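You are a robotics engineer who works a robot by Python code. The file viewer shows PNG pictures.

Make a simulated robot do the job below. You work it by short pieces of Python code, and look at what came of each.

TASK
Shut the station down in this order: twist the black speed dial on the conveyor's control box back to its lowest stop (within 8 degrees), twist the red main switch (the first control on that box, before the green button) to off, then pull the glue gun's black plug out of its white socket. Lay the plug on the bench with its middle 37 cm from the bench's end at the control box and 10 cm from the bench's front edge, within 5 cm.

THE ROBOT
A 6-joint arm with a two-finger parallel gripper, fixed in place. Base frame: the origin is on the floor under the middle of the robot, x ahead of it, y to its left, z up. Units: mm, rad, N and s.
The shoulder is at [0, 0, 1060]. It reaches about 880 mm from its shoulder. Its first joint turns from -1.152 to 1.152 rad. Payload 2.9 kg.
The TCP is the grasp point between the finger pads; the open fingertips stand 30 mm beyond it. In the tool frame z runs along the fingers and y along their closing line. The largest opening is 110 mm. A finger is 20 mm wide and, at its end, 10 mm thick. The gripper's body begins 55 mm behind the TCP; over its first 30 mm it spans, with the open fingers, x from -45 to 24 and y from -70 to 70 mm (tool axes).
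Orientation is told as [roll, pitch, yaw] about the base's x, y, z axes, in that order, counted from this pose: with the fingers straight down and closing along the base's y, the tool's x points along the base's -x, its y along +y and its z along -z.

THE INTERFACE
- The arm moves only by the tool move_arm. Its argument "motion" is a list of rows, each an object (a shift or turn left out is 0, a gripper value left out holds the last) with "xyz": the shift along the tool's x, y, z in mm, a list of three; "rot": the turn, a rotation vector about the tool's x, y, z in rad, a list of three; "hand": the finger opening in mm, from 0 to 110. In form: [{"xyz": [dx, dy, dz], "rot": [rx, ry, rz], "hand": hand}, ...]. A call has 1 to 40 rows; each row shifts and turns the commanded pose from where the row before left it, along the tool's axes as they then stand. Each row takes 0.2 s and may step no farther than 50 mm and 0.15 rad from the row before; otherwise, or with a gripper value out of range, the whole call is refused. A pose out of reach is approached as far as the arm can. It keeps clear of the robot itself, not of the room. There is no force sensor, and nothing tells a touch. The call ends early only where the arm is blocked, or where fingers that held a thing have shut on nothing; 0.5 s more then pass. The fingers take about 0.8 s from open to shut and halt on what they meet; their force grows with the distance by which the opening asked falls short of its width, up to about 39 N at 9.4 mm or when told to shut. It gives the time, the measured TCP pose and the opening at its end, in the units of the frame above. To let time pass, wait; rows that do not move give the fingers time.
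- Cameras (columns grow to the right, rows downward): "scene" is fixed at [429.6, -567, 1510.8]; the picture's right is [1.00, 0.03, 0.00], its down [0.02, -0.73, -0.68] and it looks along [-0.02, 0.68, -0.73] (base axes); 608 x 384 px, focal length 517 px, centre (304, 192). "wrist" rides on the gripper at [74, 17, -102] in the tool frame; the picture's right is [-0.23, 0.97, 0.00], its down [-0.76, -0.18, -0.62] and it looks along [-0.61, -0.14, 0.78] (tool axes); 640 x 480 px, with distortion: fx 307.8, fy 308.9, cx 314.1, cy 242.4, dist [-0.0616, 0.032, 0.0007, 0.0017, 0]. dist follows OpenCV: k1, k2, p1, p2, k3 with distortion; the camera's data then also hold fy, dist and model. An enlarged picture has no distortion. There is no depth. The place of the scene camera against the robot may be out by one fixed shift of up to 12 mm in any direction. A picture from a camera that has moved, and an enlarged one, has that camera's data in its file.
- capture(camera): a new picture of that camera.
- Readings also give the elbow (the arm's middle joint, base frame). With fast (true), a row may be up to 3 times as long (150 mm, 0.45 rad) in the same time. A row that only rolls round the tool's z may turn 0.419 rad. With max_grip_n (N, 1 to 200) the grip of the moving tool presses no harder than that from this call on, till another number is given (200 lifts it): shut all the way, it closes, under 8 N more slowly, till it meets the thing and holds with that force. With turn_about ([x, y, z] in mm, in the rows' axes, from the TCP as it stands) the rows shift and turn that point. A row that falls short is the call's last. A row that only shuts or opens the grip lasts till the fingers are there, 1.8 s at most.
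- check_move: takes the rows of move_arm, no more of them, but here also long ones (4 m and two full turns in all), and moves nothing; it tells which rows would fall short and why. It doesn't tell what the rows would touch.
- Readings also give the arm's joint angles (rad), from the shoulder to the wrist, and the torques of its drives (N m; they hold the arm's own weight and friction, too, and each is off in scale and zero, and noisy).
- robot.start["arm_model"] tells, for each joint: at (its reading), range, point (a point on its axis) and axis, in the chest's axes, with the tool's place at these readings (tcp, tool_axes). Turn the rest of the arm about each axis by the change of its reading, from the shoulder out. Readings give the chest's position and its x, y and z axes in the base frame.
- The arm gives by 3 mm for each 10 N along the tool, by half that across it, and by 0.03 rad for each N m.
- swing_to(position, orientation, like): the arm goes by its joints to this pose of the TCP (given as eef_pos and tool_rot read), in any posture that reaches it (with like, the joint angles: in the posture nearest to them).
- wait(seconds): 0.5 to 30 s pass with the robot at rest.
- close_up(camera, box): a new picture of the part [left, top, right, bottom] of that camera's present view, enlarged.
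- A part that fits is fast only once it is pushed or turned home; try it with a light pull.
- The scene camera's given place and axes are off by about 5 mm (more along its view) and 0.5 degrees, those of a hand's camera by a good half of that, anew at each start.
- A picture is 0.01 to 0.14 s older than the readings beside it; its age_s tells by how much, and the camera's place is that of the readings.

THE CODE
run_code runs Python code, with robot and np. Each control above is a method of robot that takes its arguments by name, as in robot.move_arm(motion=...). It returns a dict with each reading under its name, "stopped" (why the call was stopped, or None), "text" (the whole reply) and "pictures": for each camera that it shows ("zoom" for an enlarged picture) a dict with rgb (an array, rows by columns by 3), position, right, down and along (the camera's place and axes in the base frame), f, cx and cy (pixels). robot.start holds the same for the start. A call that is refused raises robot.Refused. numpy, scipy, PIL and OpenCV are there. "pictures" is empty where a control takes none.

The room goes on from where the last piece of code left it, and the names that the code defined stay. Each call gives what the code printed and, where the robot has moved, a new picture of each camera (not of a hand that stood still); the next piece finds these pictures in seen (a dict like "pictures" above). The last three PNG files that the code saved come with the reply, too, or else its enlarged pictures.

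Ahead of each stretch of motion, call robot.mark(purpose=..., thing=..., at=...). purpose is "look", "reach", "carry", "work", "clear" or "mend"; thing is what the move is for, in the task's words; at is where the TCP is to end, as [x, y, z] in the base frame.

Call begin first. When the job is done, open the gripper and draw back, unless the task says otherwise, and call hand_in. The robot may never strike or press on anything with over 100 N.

Request:
begin()

```text
The code runs in /workdir/runs/start0.
time_s: 0.0
eef_pos: [345.9, -114.3, 1191.9]
tool_rot: [0.0, 0.0, -0.001]
grip_width: 110.1
joint angles: [0.319, 0.058, 0.0, 1.707, 0.0, 1.377, -0.319]
joint torques: [0.58, -7.61, 0.48, -5.19, -0.04, -0.02, 0.03]
elbow: [47.2, -15.2, 1422.8]
chest position: [-1.2, -0.7, 1060.5]
chest axes: [[1.0, 0.0, 0.0], [0.0, 1.0, 0.0], [0.0, 0.0, 1.0]]
at 0 s; pictures: scene, wrist
```

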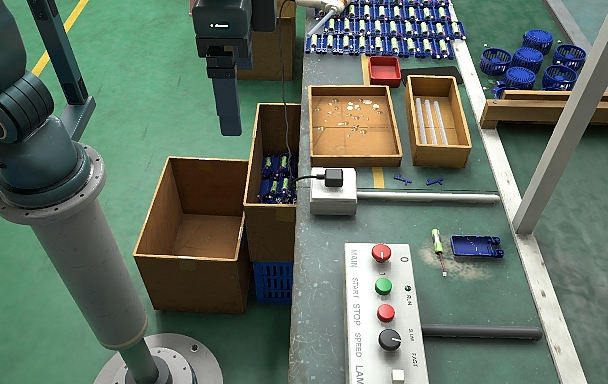

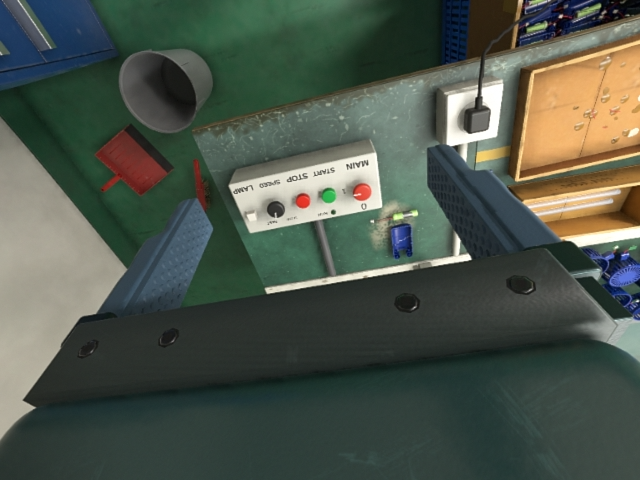

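```python
import pprint
s=robot.start
for k,v in s.items():
    if k=='pictures':
        for c,p in v.items():
            print(c,{kk:(vv if kk!='rgb' else vv.shape) for kk,vv in p.items()})
    else: print(k, v)
from PIL import Image
def save(p,name): Image.fromarray(np.asarray(p['rgb']).astype('uint8')).save(name)
z1=robot.close_up(camera='scene',box=[320,230,450,384]); 
print(z1['text']); print({k:{kk:(vv if kk!='rgb' else vv.shape) for kk,vv in p.items()} for k,p in z1['pictures'].items()})
z2=robot.close_up(camera='scene',box=[280,140,400,230])
z3=robot.close_up(camera='wrist',box=[220,130,400,250])
```

```text
stopped None
text time_s: 0.0
eef_pos: [345.9, -114.3, 1191.9]
tool_rot: [0.0, 0.0, -0.001]
grip_width: 110.1
joint angles: [0.319, 0.058, 0.0, 1.707, 0.0, 1.377, -0.319]
joint torques: [0.58, -7.61, 0.48, -5.19, -0.04, -0.02, 0.03]
elbow: [47.2, -15.2, 1422.8]
chest position: [-1.2, -0.7, 1060.5]
chest axes: [[1.0, 0.0, 0.0], [0.0, 1.0, 0.0], [0.0, 0.0, 1.0]]
time_s 0.0
eef_pos [345.9, -114.3, 1191.9]
tool_rot [0.0, 0.0, -0.001]
grip_width 110.1
joint angles [0.319, 0.058, 0.0, 1.707, 0.0, 1.377, -0.319]
joint torques [0.58, -7.61, 0.48, -5.19, -0.04, -0.02, 0.03]
elbow [47.2, -15.2, 1422.8]
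chest position [-1.2, -0.7, 1060.5]
chest axes [[1.0, 0.0, 0.0], [0.0, 1.0, 0.0], [0.0, 0.0, 1.0]]
scene {'position': array([ 429.6, -567. , 1510.8]), 'right': array([0.9997, 0.0262, 0.    ]), 'down': array([ 0.0191, -0.7298, -0.6834]), 'along': array([-0.0179,  0.6831, -0.7301]), 'f': 517.3, 'cx': 304.0, 'cy': 192.0, 'age_s': 0.107, 'rgb': (384, 608, 3)}
wrist {'position': array([ 271.5,  -97.3, 1294.4]), 'right': array([ 2.279e-01,  9.737e-01, -8.000e-04]), 'down': array([ 0.7622, -0.1779,  0.6225]), 'along': array([ 0.606 , -0.1424, -0.7826]), 'f': 307.8, 'cx': 314.1, 'cy': 242.4, 'fy': 308.9, 'dist': array([-0.0616,  0.032 ,  0.0007,  0.0017,  0.    ]), 'model': 'radial', 'age_s': 0.029, 'rgb': (480, 640, 3)}
arm_model {'at': [0.31922, 0.05707, 0.0, 1.70728, -0.00017, 1.37724, -0.31922], 'range': [[-1.11701, 1.11701], [-1.46608, 2.05949], [0.0, 0.0], [0.03491, 2.56563], [-1.46608, 1.46608], [-2.00713, 2.00713], [-3.00197, 3.00197]], 'point': [[0.0, 0.0, -119.0], [0.0, 0.0, 0.0], [6.0, -2.0, 110.0], [47.5, -15.7, 364.9], [287.8, -95.1, 345.0], [344.2, -113.8, 333.3], [344.2, -113.8, 267.3]], 'axis': [[0.0, 0.0, -1.0], [0.3138, 0.9495, 0.0], [0.0, 0.0, 0.0], [0.3138, 0.9495, 0.0], [-0.1826, 0.0603, -0.9813], [0.3137, 0.9495, 0.0], [0.0001, 0.0, -1.0]], 'slides': [False, False, False, False, False, False, False], 'tcp': [344.3, -113.8, 132.3], 'tool_axes': [[-1.0, -0.0001, -0.0001], [-0.0001, 1.0, 0.0], [0.0001, 0.0, -1.0]]}
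2.49 times; it has an f, cx and cy of its own
{'zoom': {'position': array([ 429.6, -567. , 1510.8]), 'right': array([0.9997, 0.0262, 0.    ]), 'down': array([ 0.0191, -0.7298, -0.6834]), 'along': array([-0.0179,  0.6831, -0.7301]), 'f': 1289.9, 'cx': 102.0, 'cy': -94.8, 'age_s': 0.107, 'rgb': (384, 608, 3)}}
at 0 s; pictures: 002_zoom.png, 003_zoom.png, 004_zoom.png
```

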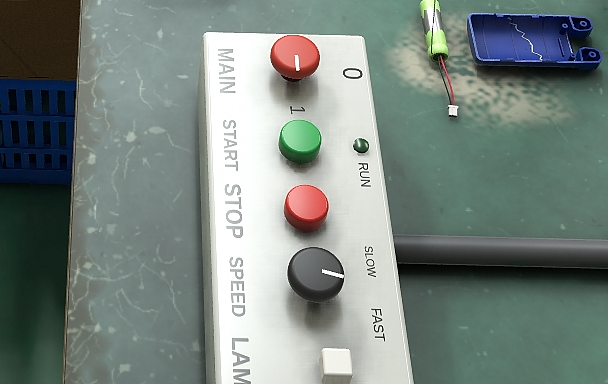

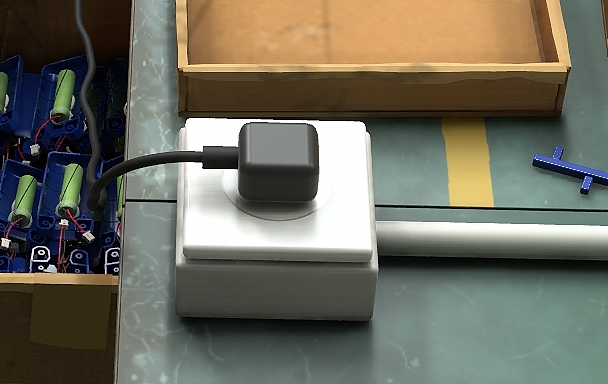

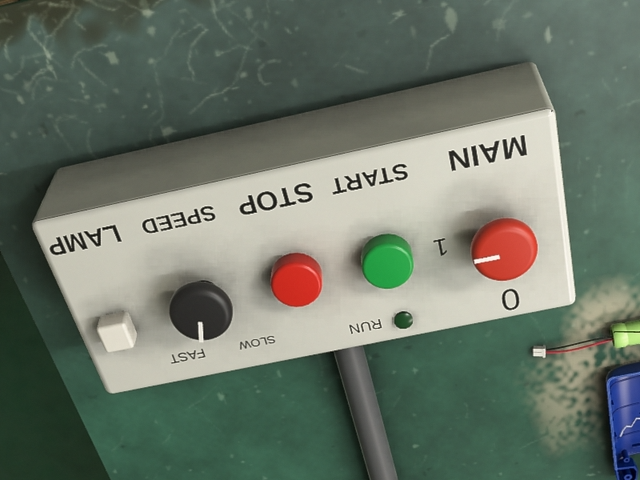

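```python
import cv2
def ray(p,u,v):
    f=p['f']; fy=p.get('fy',f)
    if 'dist' in p and p['dist'] is not None:
        K=np.array([[f,0,p['cx']],[0,fy,p['cy']],[0,0,1.]])
        x,y=cv2.undistortPoints(np.array([[[u,v]]],float),K,np.array(p['dist'],float))[0,0]
    else:
        x=(u-p['cx'])/f; y=(v-p['cy'])/fy
    d=x*p['right']+y*p['down']+p['along']
    return np.array(p['position'],float),d/np.linalg.norm(d)
def tri(*obs):
    A=np.zeros((3,3));b=np.zeros(3);rs=[]
    for p,u,v in obs:
        o,d=ray(p,u,v);M=np.eye(3)-np.outer(d,d);A+=M;b+=M@o;rs.append((o,d))
    X=np.linalg.solve(A,b)
    return X.round(1),[round(float(np.linalg.norm(np.cross(X-o,d))),1) for o,d in rs]
def onz(p,u,v,z):
    o,d=ray(p,u,v);return (o+d*(z-o[2])/d[2]).round(1)
def proj(p,X):
    d=np.array(X,float)-p['position'];x=d@p['right']/(d@p['along']);y=d@p['down']/(d@p['along'])
    if 'dist' in p:
        k1,k2,p1,p2,k3=p['dist'];r2=x*x+y*y;c=1+k1*r2+k2*r2*r2
        x,y=x*c+2*p1*x*y+p2*(r2+2*x*x), y*c+p1*(r2+2*y*y)+2*p2*x*y
    return np.array([p['cx']+p['f']*x,p['cy']+p.get('fy',p['f'])*y]).round(1)
def zoom(cam,box): return robot.close_up(camera=cam,box=box)['pictures']['zoom']
Z1=z1['pictures']['zoom'];Z2=z2['pictures']['zoom'];Z3=z3['pictures']['zoom']
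S0=s['pictures']['scene'];W0=s['pictures']['wrist']
Z4=zoom('scene',[350,305,440,365])
Z5=zoom('scene',[340,235,430,295])
Z6=zoom('wrist',[420,70,530,160])
print('main',tri((Z1,295,52),(Z3,505,251)))
print('green',tri((Z1,300,138),(Z3,387,263)))
print('red',tri((Z1,306,204),(Z3,296,281)))
print('dial',tri((Z1,317,270),(Z3,199,313)))
print('box corner',tri((Z1,364,36),(Z3,575,303)))
print('box corner',tri((Z1,204,33),(Z3,553,110)))
print('conn',tri((Z1,453,111),(Z3,539,351)))
```

```text
main (array([536. , -75.8, 849.8]), [3.7, 3.7])
green (array([ 536.2, -131.8,  838.3]), [3.4, 3.4])
red (array([ 536. , -177.1,  838.3]), [3.5, 3.5])
dial (array([ 536.3, -225.3,  850.2]), [4.0, 4.0])
box corner (array([586.9, -44.2, 826.9]), [3.3, 3.3])
box corner (array([481.3, -44.9, 828.5]), [2.7, 2.7])
conn (array([654.6, -61.7, 768.1]), [3.1, 3.1])
at 0 s; pictures: 005_zoom.png, 006_zoom.png, 007_zoom.png
```

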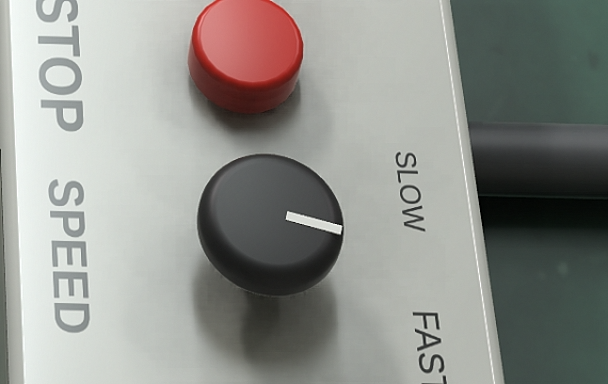

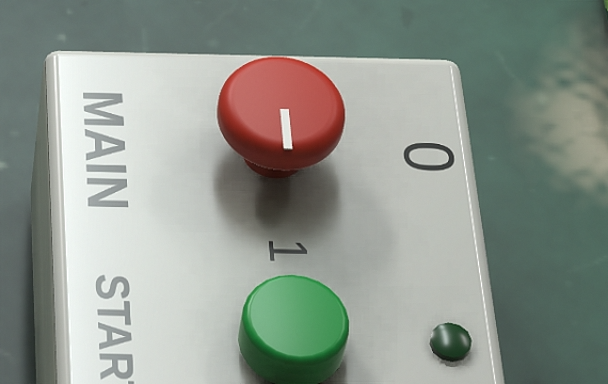

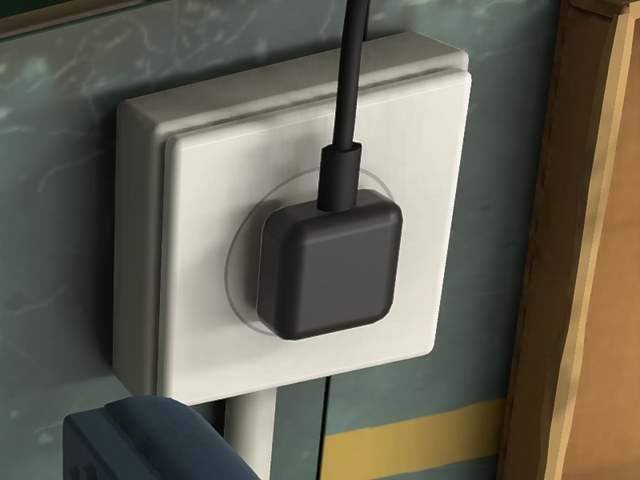

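```python
print('plug',tri((Z2,279,143),(Z6,345,277)))
print('plate',tri((Z2,183,249),(Z6,174,138)),tri((Z2,186,119),(Z6,471,72)),tri((Z2,365,123),(Z6,434,351)))
Z7=zoom('wrist',[170,90,330,210])
Z8=zoom('wrist',[180,30,520,300])
Z9=zoom('scene',[230,0,450,140])
```

```text
plug (array([465.4, 111.9, 833.8]), [3.1, 3.1])
plate (array([424.3,  71.4, 809.1]), [3.2, 3.2]) (array([424.8, 150.5, 810.1]), [2.8, 2.8]) (array([506.4, 153.6, 806.1]), [3.0, 3.0])
at 0 s; pictures: 008_zoom.png, 009_zoom.png, 010_zoom.png
```

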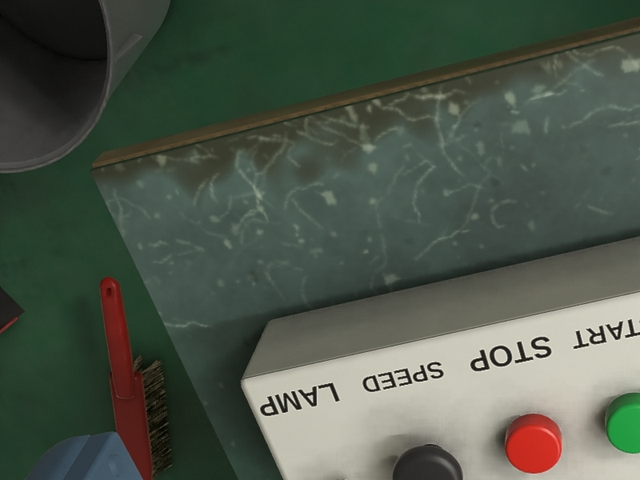

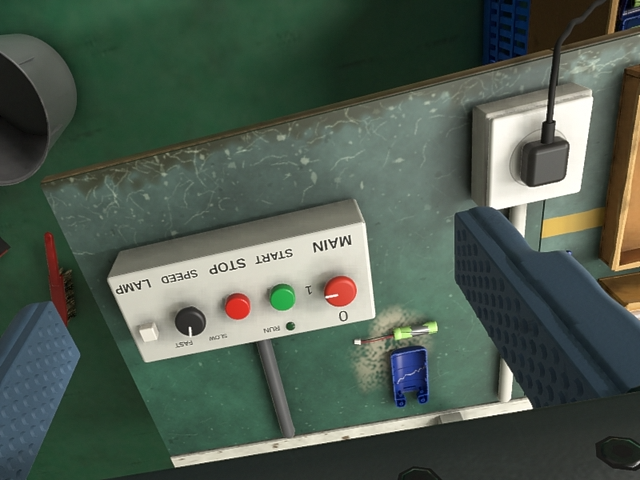

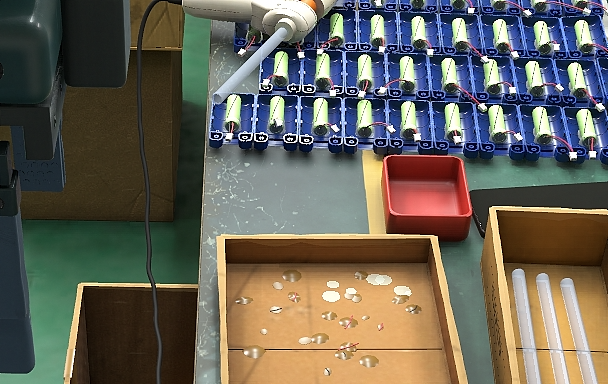

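```python
print('tape',tri((Z2,450,206),(Z6,324,436)))
for zb in (755,760,765):
    print(zb,'corner',onz(Z7,93,170,zb),'front',onz(Z7,638,25,zb),onz(Z8,636,35,zb),'end',onz(Z7,238,478,zb),onz(Z8,170,456,zb))
    print('   scene front',onz(S0,290,380,zb),onz(S0,297,200,zb),onz(Z2,118,330,zb),onz(Z1,65,380,zb),onz(Z1,79,2,zb))
# marks
def ang(p,a,b,z):
    A=onz(p,*a,z);B=onz(p,*b,z);d=B-A;return A,B,np.degrees(np.arctan2(d[1],d[0]))
print('dial',ang(Z4,(287,215),(342,231),850),ang(Z3,(200,322),(200.5,341),850))
print('main',ang(Z5,(285,110),(287.5,149),850),ang(Z3,(499,257.5),(474,261),850))
print('dial dia',onz(Z4,197,220,846),onz(Z4,344,220,846))
print('main dia',onz(Z5,218,112,846),onz(Z5,345,112,846))
print('green dia',onz(Z5,240,325,836),onz(Z5,349,325,836))
print('slow',onz(Z4,409,192,828),'fast',onz(Z1,378,325,828),'0',onz(Z5,430,156,828),'1',onz(Z5,287,250,828))
print('lamp',tri((Z1,337,361),(Z3,115,336)))
print('plug', [onz(Z2,u,v,833) for u,v in [(238,122),(318,123),(319,168),(237,168)]])
```

```text
tape (array([548.3, 141.1, 765.6]), [2.9, 2.9])
755 corner [ 397.9 -349.2  755. ] front [ 394.7 -100.3  755. ] [397.9 205.2 755. ] end [ 563.9 -350.8  755. ] [ 801.2 -351.8  755. ]
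   scene front [ 400.2 -244.8  755. ] [397.8 118.2 755. ] [398.3  73.4 755. ] [ 399.2 -248.5  755. ] [396.4  40.3 755. ]
760 corner [ 396.7 -346.8  760. ] front [ 393.6 -100.3  760. ] [396.7 202.4 760. ] end [ 561.2 -348.5  760. ] [ 796.3 -349.5  760. ]
   scene front [ 400.4 -246.9  760. ] [398.  113.6 760. ] [398.5  69.2 760. ] [ 399.4 -250.6  760. ] [396.7  36.3 760. ]
765 corner [ 395.5 -344.5  765. ] front [ 392.5 -100.3  765. ] [395.6 199.6 765. ] end [ 558.5 -346.1  765. ] [ 791.3 -347.1  765. ]
   scene front [ 400.6 -249.   765. ] [398.3 109.1 765. ] [398.7  64.9 765. ] [ 399.6 -252.7  765. ] [396.9  32.3 765. ]
dial (array([ 542.8, -223.1,  850. ]), array([ 554.3, -226.5,  850. ]), np.float64(-16.470428439608614)) (array([ 537.4, -227.7,  850. ]), array([ 548.1, -230.9,  850. ]), np.float64(-16.650105498603057))
main (array([539.9, -75.5, 850. ]), array([539.6, -87.3, 850. ]), np.float64(-91.45635863433947)) (array([534.9, -80.7, 850. ]), array([534.1, -92.4, 850. ]), np.float64(-93.91157181252845))
dial dia [ 523.8 -222.7  846. ] [ 555.7 -221.9  846. ]
main dia [523.9 -73.6 846. ] [555.4 -72.8 846. ]
green dia [ 526.6 -128.9  836. ] [ 552.6 -128.3  836. ]
slow [ 574.4 -205.3  828. ] fast [ 574.6 -243.6  828. ] 0 [579.  -72.6 828. ] 1 [ 540.8 -101.8  828. ]
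lamp (array([ 544.1, -273.1,  842.1]), [3.6, 3.6])
plug [array([449.9, 128.3, 833. ]), array([485. , 128.5, 833. ]), array([484.7, 100.8, 833. ]), array([449.4,  99.9, 833. ])]
at 0 s; pictures: none, as the robot has not moved
```

```python
from scipy.spatial.transform import Rotation as Rot, Slerp
from scipy.interpolate import PchipInterpolator
R0=np.diag([-1.,1,-1])
def Rof(rpy): return Rot.from_euler('xyz',rpy).as_matrix()@R0
def Ryaw(deg): return Rof([0,0,np.radians(deg)])
last=robot.start
def cur(): return np.array(last['eef_pos'],float),Rof(last['tool_rot'])
def rows_from(poses,p,R):
    rows=[]
    for P,Q,h in poses:
        r={'xyz':(R.T@(P-p)).tolist(),'rot':Rot.from_matrix(R.T@Q).as_rotvec().tolist()}
        if h is not None: r['hand']=float(h)
        rows.append(r);p,R=P,Q
    return rows
def plan(ctrl,Rend=None,hand=None,vmax=40,wmax=0.135,rot_span=(0,1),hand_at=0.0,start=None,nmin=2):
    """Bezier path from the present pose by control points, eased"""
    p,R=cur() if start is None else start
    if Rend is None: Rend=R
    C=np.array([p]+[np.array(c,float) for c in ctrl])
    def bez(t):
        B=C.copy()
        while len(B)>1: B=B[:-1]*(1-t)+B[1:]*t
        return B[0]
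    T=np.linspace(0,1,400);PP=np.array([bez(t) for t in T]);L=np.r_[0,np.cumsum(np.linalg.norm(np.diff(PP,axis=0),axis=1))]+T*1e-6
    rv=Rot.from_matrix(R.T@Rend).as_rotvec()
    for n in range(nmin,41):
        u=(np.arange(n)+.5)/n; w=np.minimum(1,np.minimum(u,1-u)/0.22+0.12); ss=np.cumsum(w)/w.sum()
        poses=[]
        for s_ in ss:
            P=bez(np.interp(s_*L[-1],L,T));a=np.clip((s_-rot_span[0])/(rot_span[1]-rot_span[0]),0,1)
            poses.append((P,R@Rot.from_rotvec(rv*a).as_matrix(),hand if (hand is not None and s_>=hand_at) else None))
        rows=rows_from(poses,p,R)
        if max(np.linalg.norm(r['xyz']) for r in rows)<=vmax and max(np.linalg.norm(r['rot']) for r in rows)<=wmax: return rows
    raise ValueError('too long')
def run(rows,**kw):
    global last
    last=robot.move_arm(motion=rows,**kw)
    print(len(rows),'rows',{k:last[k] for k in ('time_s','eef_pos','tool_rot','grip_width','joint torques','stopped')})
    return last
rows=plan([[500,-205,1080],[536,-226,925]],Ryaw(-90),hand=56,hand_at=0.3)
print(robot.check_move(motion=rows)['text'])
robot.mark(purpose='reach',thing='black speed dial',at=[536,-226,925])
r1=run(rows)
print(r1['text'],list(r1['pictures']))
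```

```text
every row is in reach
14 rows {'time_s': 3.2, 'eef_pos': [535.0, -225.7, 926.6], 'tool_rot': [-0.004, 0.002, -1.573], 'grip_width': 56.1, 'joint torques': [0.65, -17.04, 0.58, -4.35, -0.12, -0.16, -0.01], 'stopped': None}
time_s: 3.2
eef_pos: [535.0, -225.7, 926.6]
tool_rot: [-0.004, 0.002, -1.573]
grip_width: 56.1
joint angles: [0.4, 0.883, 0.0, 1.255, -0.002, 1.007, 1.175]
joint torques: [0.65, -17.04, 0.58, -4.35, -0.12, -0.16, -0.01]
elbow: [279.5, -118.0, 1272.2]
joints allow a turn about the tool's z of: [1.745, -4.189]
chest position: [-1.2, -0.7, 1060.5]
chest axes: [[1.0, 0.0, 0.0], [0.0, 1.0, 0.0], [0.0, 0.0, 1.0]] []
at 3 s; pictures: scene, wrist
```

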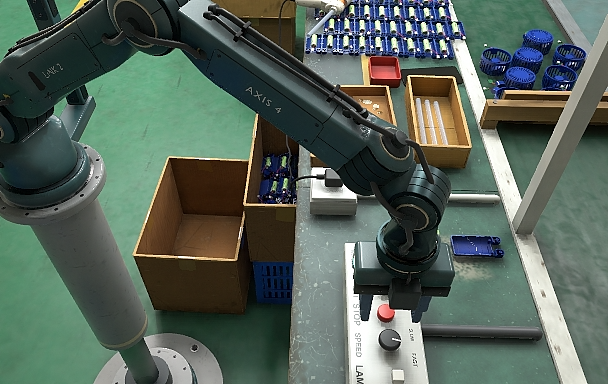

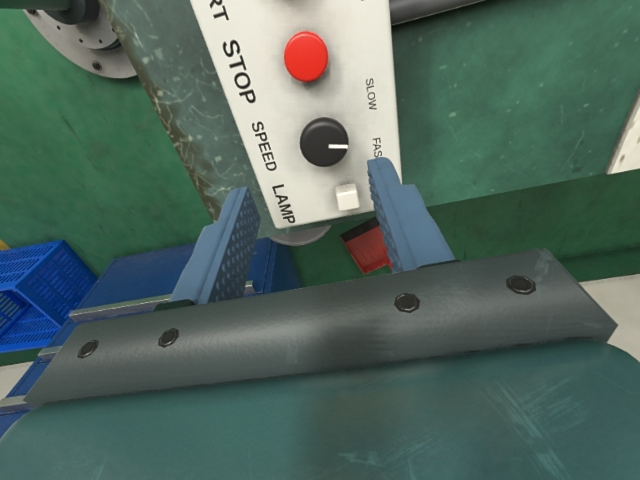

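```python
W1=seen['wrist'];S1=seen['scene']
A1=zoom('wrist',[270,100,390,220])
A2=zoom('wrist',[200,20,440,250])
A3=zoom('scene',[340,280,450,384])
```

```text
at 3 s; pictures: 014_zoom.png, 015_zoom.png, 016_zoom.png
```

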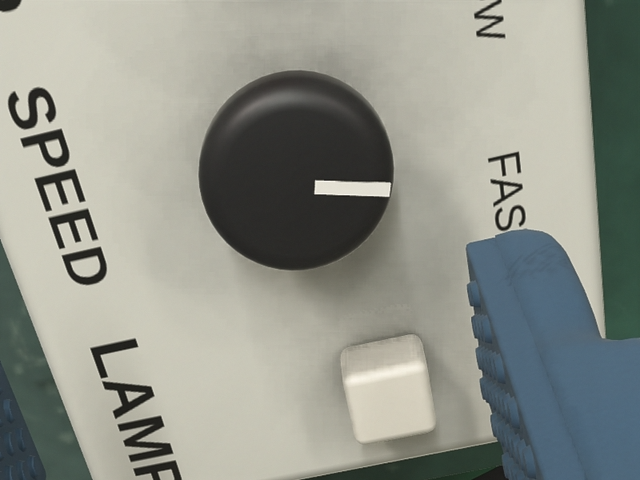

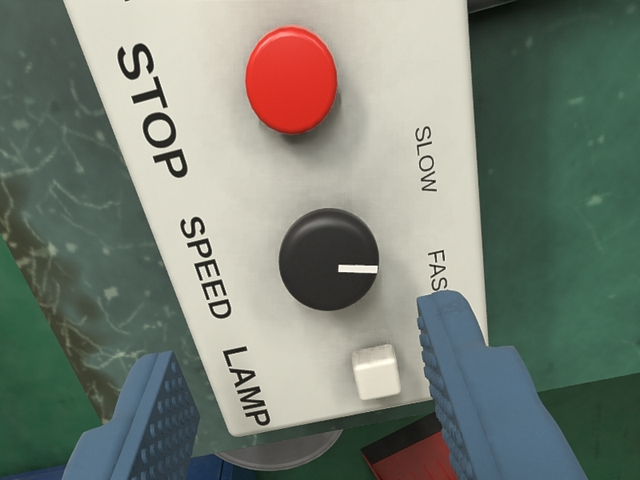

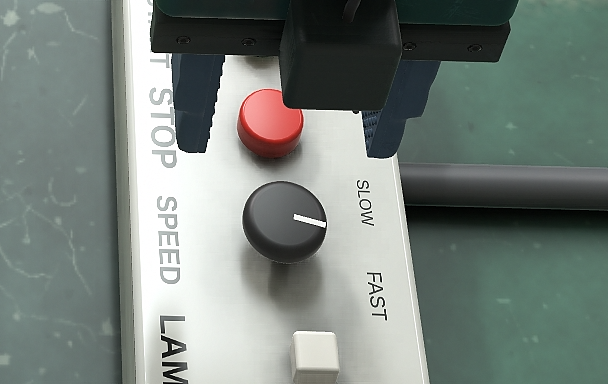

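```python
for name,a,b,c in [('mark in',(A1,315,187),(Z3,200,322),(Z4,287,215)),('mark out',(A1,390,190),(Z3,200.5,341),(Z4,342,231)),
   ('stop',(A2,291,82),(Z3,296,281),(Z1,306,204)),('lamp',(A1,391,406),(Z3,115,336),(Z1,337,361)),('slow',(A2,426,159),(Z3,257,342),(Z4,409,192))]:
    print(name,'w-w',tri(a,b),'w-s',tri(a,c),'all',tri(a,b,c))
print('corner',tri((A2,231,436),(Z3,34,221)))
for z in (842,845,848,851): print(z,onz(A1,296.5,170,z),np.linalg.norm(onz(A1,199,172,z)-onz(A1,394,172,z)))
p,R=cur()
for y in (-28,28):
  for x in (-10,10):
    X=p+R@np.array([x,y,30]);print(x,y,X.round(1),proj(A2,X),proj(A3,X))
```

```text
mark in w-w (array([ 546. , -229.9,  834.2]), [2.4, 2.4]) w-s (array([ 544.8, -222. ,  847.3]), [1.5, 1.5]) all (array([ 543.1, -224.6,  846.4]), [3.6, 5.4, 3.0])
mark out w-w (array([ 558. , -233.7,  832.7]), [2.3, 2.3]) w-s (array([ 556.1, -225.2,  847.1]), [1.3, 1.3]) all (array([ 554.4, -227.9,  846.1]), [3.5, 5.6, 3.0])
stop w-w (array([ 542.4, -178.9,  820.8]), [2.6, 2.6]) w-s (array([ 541.5, -174. ,  835.9]), [2.1, 2.1]) all (array([ 539.7, -175.8,  833.3]), [3.8, 5.5, 3.4])
lamp w-w (array([ 551.5, -280.4,  821.8]), [1.6, 1.6]) w-s (array([ 549.7, -269. ,  836.9]), [1.5, 1.5]) all (array([ 547.8, -272. ,  836.1]), [3.9, 5.9, 3.3])
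slow w-w (array([ 579.1, -210.3,  811.5]), [2.7, 2.7]) w-s (array([ 576.2, -203.9,  825.3]), [1.2, 1.2]) all (array([ 574.7, -206.2,  824.7]), [3.4, 5.0, 2.3])
corner (array([ 485. , -300.6,  809.4]), [1.5, 1.5])
842 [ 543.8 -221.1  842. ] 30.37103883636517
845 [ 544. -220.  845.] 29.88394217635955
848 [ 544.1 -218.9  848. ] 29.449108645254377
851 [ 544.3 -217.8  851. ] 28.962044126753142
-10 -28 [ 506.9 -235.6  896.7] [204.3 423.9] [211.7 183.7]
10 -28 [ 506.9 -215.6  896.7] [176.6 355.9] [208.5 132.9]
-10 28 [ 562.9 -235.7  896.5] [423.4 380.9] [371.1 188.1]
10 28 [ 562.9 -215.7  896.5] [413.2 305.4] [364.6 137.2]
at 3 s; pictures: none, as the robot has not moved
```

```python
B1=zoom('scene',[350,280,440,337])
B2=zoom('wrist',[180,170,290,280])
B3=zoom('wrist',[340,145,450,255])
```

```text
at 3 s; pictures: 017_zoom.png, 018_zoom.png, 019_zoom.png
```

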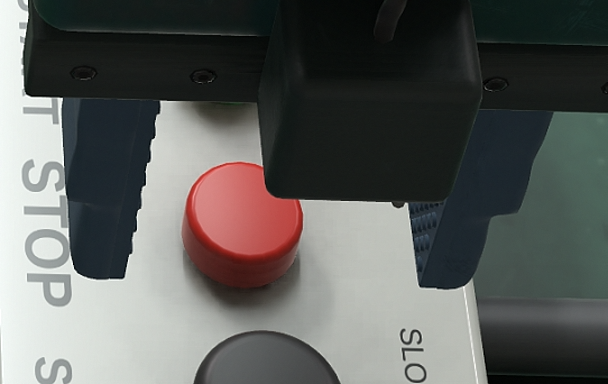

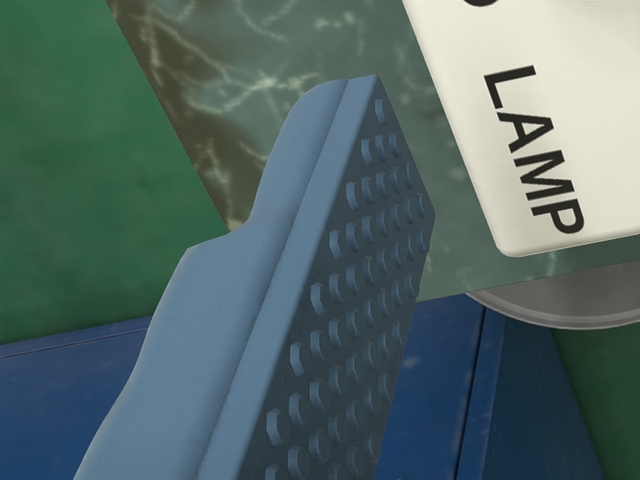

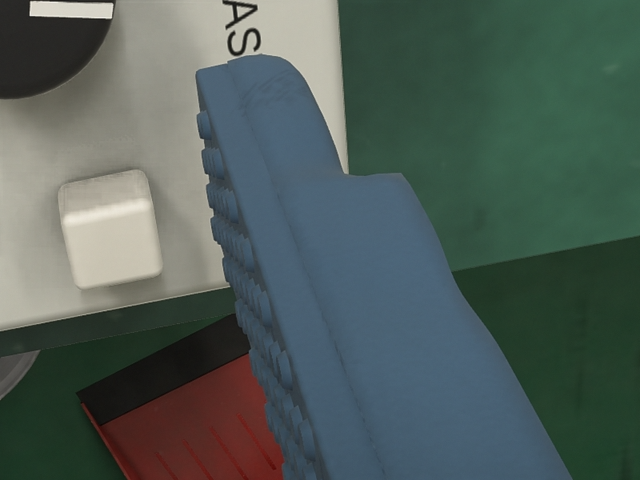

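```python
def projN(p,X):
    d=X-p['position'];zz=d@p['along'];x=d@p['right']/zz;y=d@p['down']/zz
    if 'dist' in p:
        k1,k2,p1,p2,k3=p['dist'];r2=x*x+y*y;c=1+k1*r2+k2*r2*r2
        x,y=x*c+2*p1*x*y+p2*(r2+2*x*x), y*c+p1*(r2+2*y*y)+2*p2*x*y
    return np.stack([p['cx']+p['f']*x,p['cy']+p.get('fy',p['f'])*y],-1)
def rect(p,z,x0,x1,y0,y1,res=0.4):
    xs=np.arange(x0,x1,res);ys=np.arange(y1,y0,-res)
    X,Y=np.meshgrid(xs,ys);uv=projN(p,np.stack([X,Y,np.full_like(X,z)],-1)).astype('float32')
    return cv2.remap(np.asarray(p['rgb']).astype('uint8'),uv[...,0],uv[...,1],cv2.INTER_CUBIC)
C1=zoom('wrist',[90,0,430,255])
C2=zoom('scene',[280,270,460,384])
C3=zoom('wrist',[380,0,640,195])
C4=zoom('scene',[410,280,575,384])
ims=[rect(p,825,470,600,-310,-130) for p in (Z3,C1,C2)]
Image.fromarray(np.hstack(ims)).save('panel.png')
ims=[rect(p,762,380,500,-360,-130) for p in (Z7,C1,C2)]
Image.fromarray(np.hstack(ims)).save('bench.png')
ims=[rect(p,762,600,860,-360,-130,0.6) for p in (Z8,C3,C4)]
Image.fromarray(np.hstack(ims)).save('bench2.png')
```

```text
at 3 s; pictures: panel.png, bench.png, bench2.png
```

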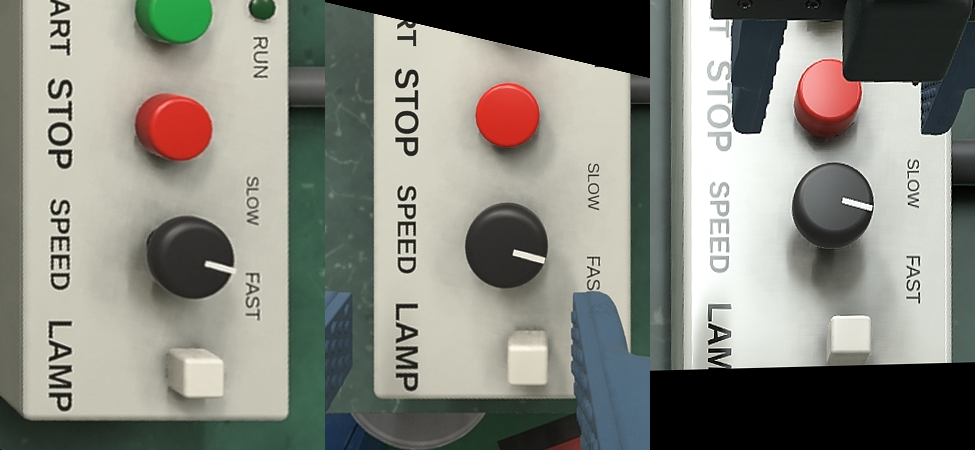

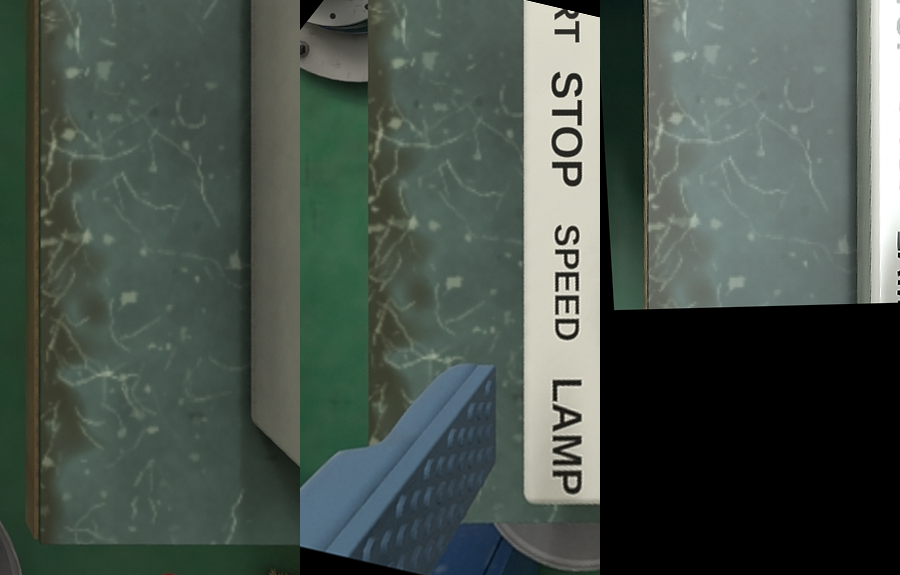

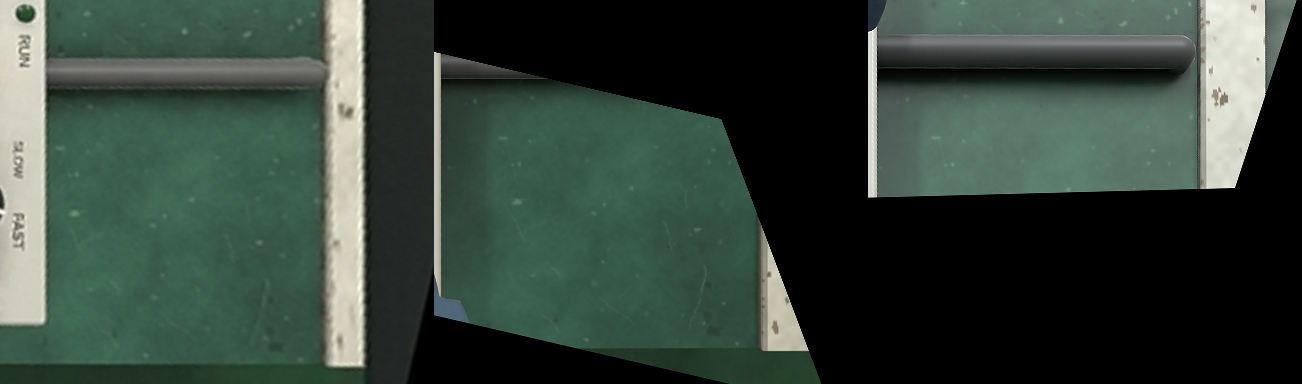

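```python
from scipy.optimize import least_squares
def gray(im):
    g=cv2.cvtColor(im,cv2.COLOR_RGB2GRAY).astype('float32');return cv2.GaussianBlur(g,(0,0),1.0)-cv2.GaussianBlur(g,(0,0),8)
def match(pa,pb,x,y,z,h=10,sr=18,res=0.3):
    a=gray(rect(pa,z,x-h,x+h,y-h,y+h,res));b=gray(rect(pb,z,x-h-sr,x+h+sr,y-h-sr,y+h+sr,res))
    m=cv2.matchTemplate(b,a,cv2.TM_CCOEFF_NORMED);_,sc,_,(i,j)=cv2.minMaxLoc(m)
    return sc,np.array([x-sr+i*res,y+sr-j*res,z])
pts=[] # (name, plane, [(view,pic,u,v)])
def addm(name,plane,x,y,z,views,h=10,thr=0.6,sr=18):
    v0,p0=views[0];obs=[(v0,p0,*projN(p0,np.array([x,y,z],float)))];out=[]
    for v,p in views[1:]:
        sc,X=match(p0,p,x,y,z,h,sr);out.append((v,round(sc,2),(X[:2]-[x,y]).round(1).tolist()))
        if sc>thr: obs.append((v,p,*projN(p,X)))
    print(name,x,y,out)
    if len(obs)>1: pts.append((name,plane,obs))
for x,y in [(494,-172),(494,-190),(494,-218),(494,-238),(494,-268),(571,-210),(494,-285)]:
    addm('p','panel',x,y,825,[('W0',Z3),('W1',C1)]+([('S',C2)] if y>-280 else []),h=8,sr=14)
for x,y in [(494,-65),(494,-85),(494,-125),(494,-142),(574,-153),(574,-78),(536,-106)]:
    addm('p','panel',x,y,825,[('W0',Z3),('S',Z1)],h=7,sr=12)
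for x,y in [(412,-160),(412,-185),(440,-185),(435,-208),(415,-228),(430,-248),(420,-280),(455,-195)]:
    addm('b','bench',x,y,762,[('W0',Z7),('W1',C1)]+([('S',C2)] if y>-250 else []))
for x,y in [(645,-255),(690,-235),(750,-280),(760,-320),(700,-260)]:
    addm('b','bench',x,y,762,[('W0',Z8),('W1',C3)]+([('S',C4)] if y>-240 else []),h=15)
for x,y in [(415,-100),(420,-50),(420,0),(450,-20),(640,-70),(640,-30)]:
    addm('b','bench',x,y,762,[('W0',Z8),('S',Z1)],h=13)
```

```text
p 494 -172 [('W1', 0.97, [8.5, 4.4]), ('S', 0.37, [-0.2, 7.1])]
p 494 -190 [('W1', 0.96, [8.5, 5.0]), ('S', 0.57, [3.7, 7.1])]
p 494 -218 [('W1', 0.93, [8.8, 5.9]), ('S', 0.96, [3.7, 7.1])]
p 494 -238 [('W1', 0.93, [8.8, 6.2]), ('S', 0.96, [3.7, 6.8])]
p 494 -268 [('W1', 0.93, [8.8, 7.4]), ('S', 0.96, [3.7, 6.8])]
p 571 -210 [('W1', 0.91, [6.4, 5.6]), ('S', 0.94, [4.3, 6.8])]
p 494 -285 [('W1', 0.96, [8.5, 7.7])]
p 494 -65 [('S', 0.95, [3.6, 7.8])]
p 494 -85 [('S', 0.94, [3.9, 7.8])]
p 494 -125 [('S', 0.97, [3.6, 7.5])]
p 494 -142 [('S', 0.94, [3.6, 7.5])]
p 574 -153 [('S', 0.96, [4.2, 7.2])]
p 574 -78 [('S', 0.98, [4.2, 7.5])]
p 536 -106 [('S', 0.96, [3.9, 7.5])]
b 412 -160 [('W1', 0.97, [10.5, 3.9]), ('S', 0.97, [3.0, 6.6])]
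b 412 -185 [('W1', 0.97, [10.5, 4.5]), ('S', 0.96, [2.7, 6.3])]
b 440 -185 [('W1', 0.96, [9.9, 4.5]), ('S', 0.96, [3.0, 6.3])]
b 435 -208 [('W1', 0.97, [9.9, 5.1]), ('S', 0.97, [3.0, 6.3])]
b 415 -228 [('W1', 0.98, [10.5, 5.4]), ('S', 0.98, [3.0, 6.3])]
b 430 -248 [('W1', 0.97, [10.2, 6.0]), ('S', 0.57, [3.0, 6.9])]
b 420 -280 [('W1', 0.92, [10.2, 6.9])]
b 455 -195 [('W1', 0.36, [-3.3, -3.3]), ('S', 0.97, [3.3, 6.3])]
b 645 -255 [('W1', 0.95, [5.1, 6.9])]
b 690 -235 [('W1', 0.81, [3.9, 6.6]), ('S', 0.42, [4.8, 7.2])]
b 750 -280 [('W1', 0.89, [2.4, 7.8])]
b 760 -320 [('W1', 0.8, [2.4, 9.0])]
b 700 -260 [('W1', 0.9, [3.6, 7.2])]
b 415 -100 [('S', 0.96, [3.0, 6.9])]
b 420 -50 [('S', 0.93, [2.7, 7.2])]
b 420 0 [('S', 0.94, [3.0, 7.5])]
b 450 -20 [('S', 0.89, [3.0, 7.5])]
b 640 -70 [('S', 0.64, [4.5, 9.3])]
b 640 -30 [('S', 0.49, [3.9, 6.9])]
at 3 s; pictures: none, as the robot has not moved
```

```python
poses={'W0':(np.array(s['eef_pos']),Rof(s['tool_rot'])),'W1':(np.array(r1['eef_pos']),Rof(r1['tool_rot']))}
free=[('mark_in',None,[('W1',A1,315,187),('W0',Z3,200,322),('S',Z4,287,215)]),
('mark_out',None,[('W1',A1,390,190),('W0',Z3,200.5,341),('S',Z4,342,231)]),
('stop',None,[('W1',A2,291,82),('W0',Z3,296,281),('S',Z1,306,204)]),
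('lamp',None,[('W1',A1,391,406),('W0',Z3,115,336),('S',Z1,337,361)]),
('main_in',None,[('W0',Z3,499,257.5),('S',Z5,285,110)]),('main_out',None,[('W0',Z3,474,261),('S',Z5,287.5,149)]),
('plug',None,[('S',Z2,279,143),('W0',Z6,345,277)]),('pl1',None,[('S',Z2,183,249),('W0',Z6,174,138)]),('pl2',None,[('S',Z2,186,119),('W0',Z6,471,72)]),('pl3',None,[('S',Z2,365,123),('W0',Z6,434,351)]),
('tape','bench',[('S',Z2,450,206),('W0',Z6,324,436)])]
# tool points: (view,pose,pic,u,v,sx,sy,half opening)
tp=[('W1','W1',B2,376,75,1,-1,28.05),('W1','W1',B2,435,215,-1,-1,28.05),('W1','W1',B3,196,70,1,1,28.05),('S','W1',B1,123,278,-1,-1,28.05),('S','W1',B1,421,287,-1,1,28.05)]
def corr(view,p,th):
    q=dict(p)
    if view=='S': dR=Rot.from_rotvec(th['sr']).as_matrix();q['position']=p['position']+th['st']
    else:
        P,R=poses[view];e=th.get(view,np.zeros(6));E=Rot.from_rotvec(e[3:]).as_matrix()
        dR=E@Rot.from_rotvec(R@th['wr']).as_matrix();q['position']=P+e[:3]+E@(p['position']+R@th['wt']-P)
    for k in ('right','down','along'): q[k]=dR@p[k]
    return q
def BA(verbose=True):
    allp=pts+free;vs=list(poses)
    X0=[tri(*[(p,u,v) for _,p,u,v in o])[0] for _,_,o in allp]
    def un(x):
        th={'st':x[0:3],'sr':x[3:6]/1000,'wt':x[6:9],'wr':x[9:12]/1000,'panel':x[12],'bench':x[13],'w':x[14],'d':x[15],'zt':x[16]};k=17
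        for v in vs: th[v]=x[k:k+6]*[1,1,1,1e-3,1e-3,1e-3];k+=6
        return th,x[k:].reshape(-1,3)
    def res(x):
        th,X=un(x);cache={}
        def cc(v,p):
            if id(p) not in cache: cache[id(p)]=corr(v,p,th)
            return cache[id(p)]
        r=[th['st']/8,th['sr']/0.007,th['wt']/2.5,th['wr']/0.004,[(th['w']-9)/2,(th['d']-0.8)/1,(th['zt']-30)/1]]
        for v in vs: r+=[th[v][:3]/0.5,th[v][3:]/0.002]
        for (n,pl,o),Xi in zip(allp,X):
            for v,p,u,w in o: r.append((projN(cc(v,p),Xi)-[u,w])/p['f']/(0.0006 if n in 'pb' else 0.0015))
            if pl: r.append([(Xi[2]-th[pl])/0.2])
        for v,pv,p,u,w,sx,sy,ho in tp:
            P,R=poses[pv];e=th[pv];Xi=P+e[:3]+Rot.from_rotvec(e[3:]).as_matrix()@R@np.array([sx*th['w'],sy*(ho+th['d']),th['zt']])
            r.append((projN(cc(v,p),Xi)-[u,w])/p['f']/(0.001 if v=='S' else 0.003))
        return np.concatenate(r)
    x0=np.r_[np.zeros(12),820,755,9,0.8,30,np.zeros(6*len(vs)),np.concatenate(X0)]
    sol=least_squares(res,x0,loss='soft_l1');th,X=un(sol.x)
    sd=np.sqrt(np.diag(np.linalg.inv(sol.jac.T@sol.jac)));_,SX=un(sd)
    if verbose:
        print('cost',sol.cost,len(sol.fun));print({k:np.round(v,4).tolist() for k,v in th.items()})
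        for (n,_,_),Xi,si in zip(allp,X,SX):
            if n not in 'pb': print(n,Xi.round(1),si.round(1))
    return th
th=BA()
```

```text
cost 11.237627067789184 268
{'st': [-0.0974, -12.3733, -3.8864], 'sr': [0.0029, -0.003, 0.0009], 'wt': [-2.2685, -0.588, 0.1058], 'wr': [-0.0016, 0.001, -0.0019], 'panel': 815.2472, 'bench': 750.4501, 'w': 9.6173, 'd': 0.663, 'zt': 29.9281, 'W0': [-0.1073, 0.4104, -0.2026, 0.0033, 0.0003, 0.002], 'W1': [0.1077, -0.3578, 0.2201, -0.0001, 0.0013, -0.0008]}
mark_in [ 545.7 -228.4  838.1] [0.7 0.8 1.6]
mark_out [ 557.4 -231.8  837.5] [0.7 0.8 1.6]
stop [ 542.6 -178.4  823.3] [0.6 0.8 1.9]
lamp [ 550.9 -276.8  828.5] [0.7 1.  1.7]
main_in [543.4 -77.8 837.5] [1.4 1.1 2.4]
main_out [542.9 -89.7 837.1] [1.3 1.1 2.3]
plug [470.1 119.7 817.5] [1.8 2.  3.3]
pl1 [428.   78.4 790.9] [1.5 1.7 3.4]
pl2 [428.7 160.6 791.8] [1.8 2.5 4. ]
pl3 [512.2 162.7 789.6] [2.1 2.4 3.7]
tape [554.1 148.8 750.4] [1.7 1.5 1.4]
at 3 s; pictures: none, as the robot has not moved
```

```python
a=corr('W1',A1,th);z4=corr('S',Z4,th);z5=corr('S',Z5,th);z3c=corr('W0',Z3,th)
for z in (829,831,833,835): print(z,onz(a,296.5,170,z),np.linalg.norm(onz(a,199,172,z)-onz(a,394,172,z)).round(1),onz(z4,270.5,224.5,z),'main',onz(z5,281.5,114,z),onz(z3c,504.5,249,z))
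print('stem base main',onz(z5,272,178,815.2))
print('corner',onz(corr('W0',Z7,th),93,170,750.4),onz(corr('W0',Z8,th),636,35,750.4),onz(corr('W0',Z8,th),170,456,750.4))
D1=zoom('scene',[362,238,402,268])
```

```text
829 [ 542.9 -228.3  829. ] 32.5 [ 543.7 -226.1  829. ] main [543.6 -73.  829. ] [544.5 -74.1 829. ]
831 [ 543.  -227.6  831. ] 32.1 [ 543.4 -227.2  831. ] main [543.2 -74.5 831. ] [543.3 -74.2 831. ]
833 [ 543.1 -226.8  833. ] 31.8 [ 543.1 -228.2  833. ] main [542.9 -76.  833. ] [542.2 -74.3 833. ]
835 [ 543.3 -226.1  835. ] 31.5 [ 542.7 -229.2  835. ] main [542.6 -77.5 835. ] [541.  -74.4 835. ]
stem base main [541.9 -82.9 815.2]
corner [ 401.  -348.1  750.4] [399.5 210.9 750.4] [ 806.  -348.9  750.4]
at 3 s; pictures: 024_zoom.png
```

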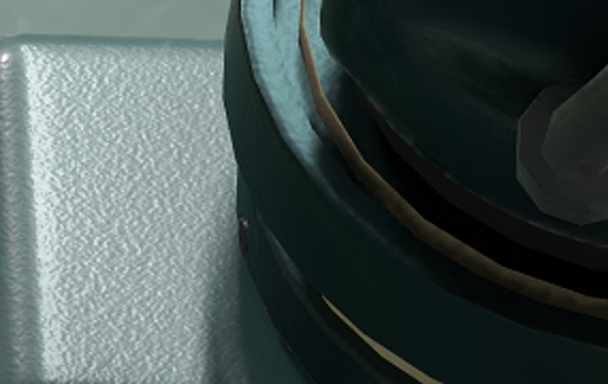

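```python
robot.mark(purpose='reach',thing='black speed dial',at=[543,-227.4,853])
r2=run(plan([[543,-227.4,900],[543,-227.4,853]],Ryaw(-90),hand=44,vmax=22))
E1=zoom('wrist',[230,150,400,280]);E2=zoom('scene',[345,305,440,365])
```

```text
5 rows {'time_s': 4.6, 'eef_pos': [542.5, -224.8, 851.2], 'tool_rot': [0.005, -0.005, -1.57], 'grip_width': 43.9, 'joint torques': [0.67, -17.23, 0.46, -3.97, -0.07, -0.14, 0.03], 'stopped': None}
at 5 s; pictures: scene, wrist, 026_zoom.png, 027_zoom.png
```

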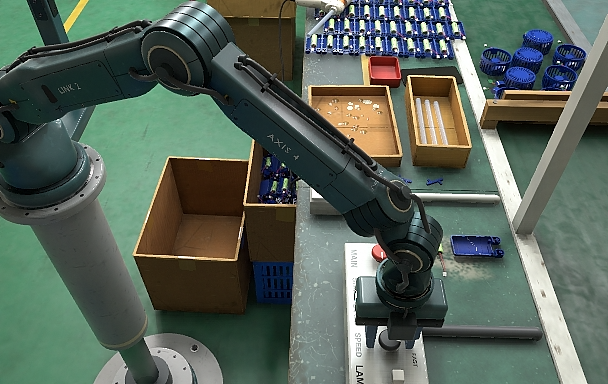

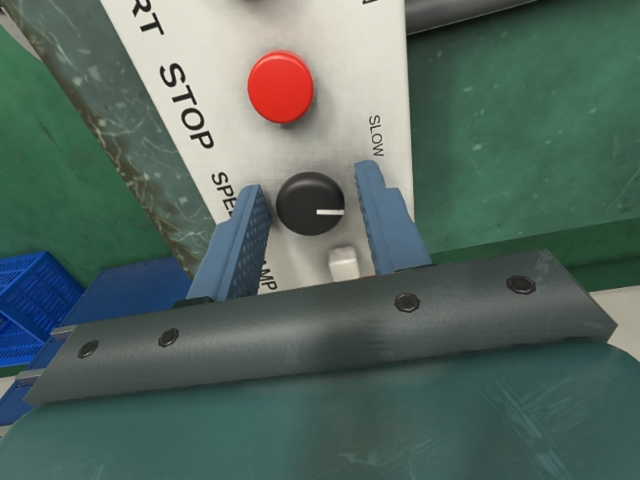

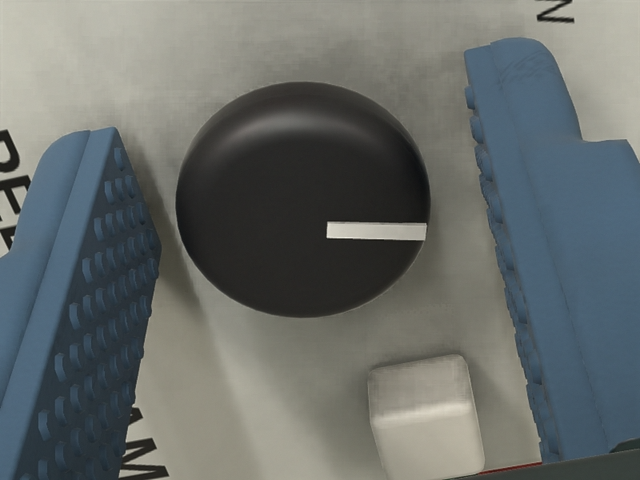

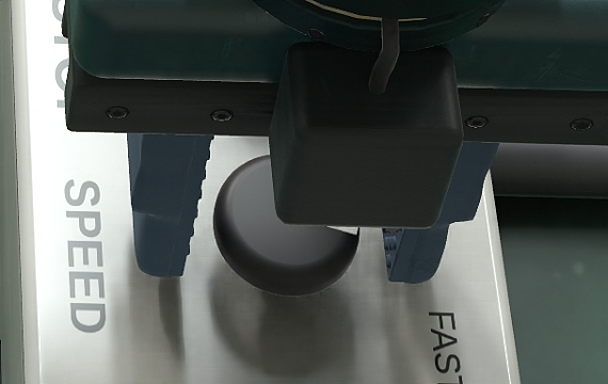

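```python
poses['W2']=cur()
E3=zoom('wrist',[90,0,430,255])
for x,y in [(502,-172),(502,-190),(502,-215),(578,-210)]:
    addm('p','panel',x,y,815,[('W1',C1),('W2',E3)],h=7,sr=10)
for x,y in [(420,-160),(420,-185),(440,-185),(435,-208),(420,-228)]:
    addm('b','bench',x,y,750,[('W1',C1),('W2',E3)],h=8,sr=10,thr=0.8)
free[0][2].append(('W2',E1,327,230));free[1][2].append(('W2',E1,426,232))
tp+=[('W2','W2',E1,115,127,1,-1,21.95),('W2','W2',E1,161,250,-1,-1,21.95),('W2','W2',E1,464,50,1,1,21.95),('S','W2',E2,182,276,-1,-1,21.95),('S','W2',E2,390,281,-1,1,21.95)]
th=BA()
e=corr('W2',E1,th);c=onz(e,303.5,199.5,831);print(c,onz(corr('W1',A1,th),296.5,170,831))
P,R=poses['W2'];print('in tool',R.T@(c-P-th['W2'][:3]))
am=s['arm_model']
def fk(q):
    T=np.eye(4)
    for i in range(7):
        ax=np.array(am['axis'][i],float)
        if np.linalg.norm(ax)<.5: continue
        Ri=Rot.from_rotvec(ax/np.linalg.norm(ax)*(q[i]-am['at'][i])).as_matrix();pt=np.array(am['point'][i]);M=np.eye(4);M[:3,:3]=Ri;M[:3,3]=pt-Ri@pt;T=T@M
    return (T[:3,:3]@am['tcp']+T[:3,3]+[0,0,1060]).round(1)
for r in (s,r1,r2): print(fk(r['joint angles']),r['eef_pos'],r['joint angles'])
```

```text
p 502 -172 [('W2', 0.97, [-0.7, 0.4])]
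p 502 -190 [('W2', 0.98, [-0.7, 0.1])]
p 502 -215 [('W2', 0.96, [-1.0, -0.2])]
p 578 -210 [('W2', 0.96, [-0.1, -0.2])]
b 420 -160 [('W2', 0.36, [0.8, -9.8])]
b 420 -185 [('W2', 0.97, [-1.6, 0.4])]
b 440 -185 [('W2', 0.97, [-1.3, 0.4])]
b 435 -208 [('W2', 0.98, [-1.6, 0.4])]
b 420 -228 [('W2', 0.96, [-1.6, 0.4])]
cost 22.91197444401344 328
{'st': [0.3324, -11.0912, -5.1005], 'sr': [0.0027, -0.0022, 0.0012], 'wt': [-2.2252, -0.9208, 1.113], 'wr': [-0.0024, 0.0014, -0.0033], 'panel': 815.0084, 'bench': 750.372, 'w': 9.5957, 'd': 0.7055, 'zt': 29.7775, 'W0': [-0.0227, 0.4422, -0.156, 0.0033, 0.0, 0.0013], 'W1': [-0.0838, -0.0835, 0.6621, 0.0004, 0.0025, -0.0018], 'W2': [0.1063, -0.2499, -0.2638, -0.0002, -0.0006, 0.0013]}
mark_in [ 545.3 -227.8  837.9] [0.5 0.6 1.5]
mark_out [ 556.9 -231.2  837.3] [0.5 0.7 1.5]
stop [ 542.2 -178.   823.1] [0.5 0.6 2. ]
lamp [ 550.5 -276.1  828.2] [0.6 0.8 1.7]
main_in [542.9 -77.5 837.3] [1.3 1.  2.4]
main_out [542.5 -89.4 836.9] [1.3 1.  2.3]
plug [469.7 119.7 817.1] [1.8 1.9 3.4]
pl1 [427.7  78.4 790.7] [1.5 1.7 3.4]
pl2 [428.4 160.6 791.4] [1.8 2.4 4. ]
pl3 [511.8 162.9 789.2] [2.2 2.3 3.8]
tape [553.5 148.9 750.4] [1.7 1.4 1.4]
[ 542.4 -227.   831. ] [ 542.7 -226.9  831. ]
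in tool [-1.85023858 -0.30759682 19.94443308]
[ 344.5 -113.8 1192.1] [345.9, -114.3, 1191.9] [0.319, 0.058, 0.0, 1.707, 0.0, 1.377, -0.319]
[ 535.2 -226.   926.1] [535.0, -225.7, 926.6] [0.4, 0.883, 0.0, 1.255, -0.002, 1.007, 1.175]
[ 543.3 -225.1  851.9] [542.5, -224.8, 851.2] [0.391, 1.014, 0.0, 1.246, 0.005, 0.876, 1.176]
at 5 s; pictures: 029_zoom.png
```

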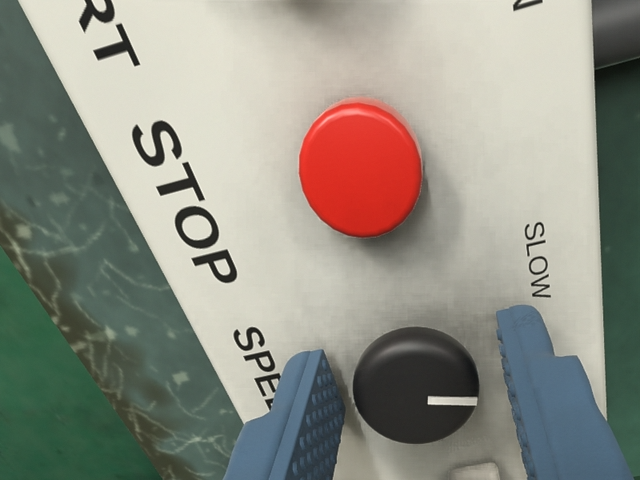

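```python
def wristnow(box=[230,150,400,280]):
    poses['now']=cur();p=zoom('wrist',box);q=corr('now',p,th);del poses['now'];return q
def markang(q,c,z=837.6):
    im=rect(q,z,c[0]-20,c[0]+20,c[1]-20,c[1]+20,0.1).astype(float)
    X,Y=np.meshgrid(np.arange(im.shape[1])*.1-20,20-np.arange(im.shape[0])*.1);rr=np.hypot(X,Y)
    g=im.min(2);t=(np.percentile(g[rr<12],99)+np.median(g[rr<12]))/2
    m=((g>t)&(rr<13)).astype('uint8');n,lab,st,_=cv2.connectedComponentsWithStats(m)
    k=1+np.argmax(st[1:,4]);P=np.c_[X[lab==k],Y[lab==k]];mu=P.mean(0);d=np.linalg.svd(P-mu,full_matrices=False)[2][0]
    if d@mu<0:d=-d
    return round(np.degrees(np.arctan2(d[1],d[0])),1),round(np.degrees(np.arctan2(mu[1],mu[0])),1),len(P)
DC=np.array([542.5,-227.])
print('before',markang(e,DC))
robot.mark(purpose='work',thing='black speed dial',at=[542.5,-227,852])
def twist(deg,step=0.17):
    n=max(1,int(np.ceil(abs(np.radians(deg))/step)));return [{'rot':[0,0,-np.radians(deg)/n]} for _ in range(n)]
r3=run([{'xyz':[-1.8,-0.2,-0.8]},{'hand':0}]+twist(55),max_grip_n=10)
q=wristnow();print('after',markang(q,DC),np.degrees(last['tool_rot'][2]))
```

```text
before (np.float64(-14.8), np.float64(-15.9), 2409)
8 rows {'time_s': 7.7, 'eef_pos': [543.6, -227.8, 852.3], 'tool_rot': [0.005, -0.008, -0.6], 'grip_width': 31.9, 'joint torques': [3.67, -18.36, 0.52, -3.92, 1.1, 0.07, -0.05], 'stopped': None}
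after (np.float64(40.6), np.float64(30.0), 1903) -34.37746770784939
at 8 s; pictures: scene, wrist, 031_zoom.png
```

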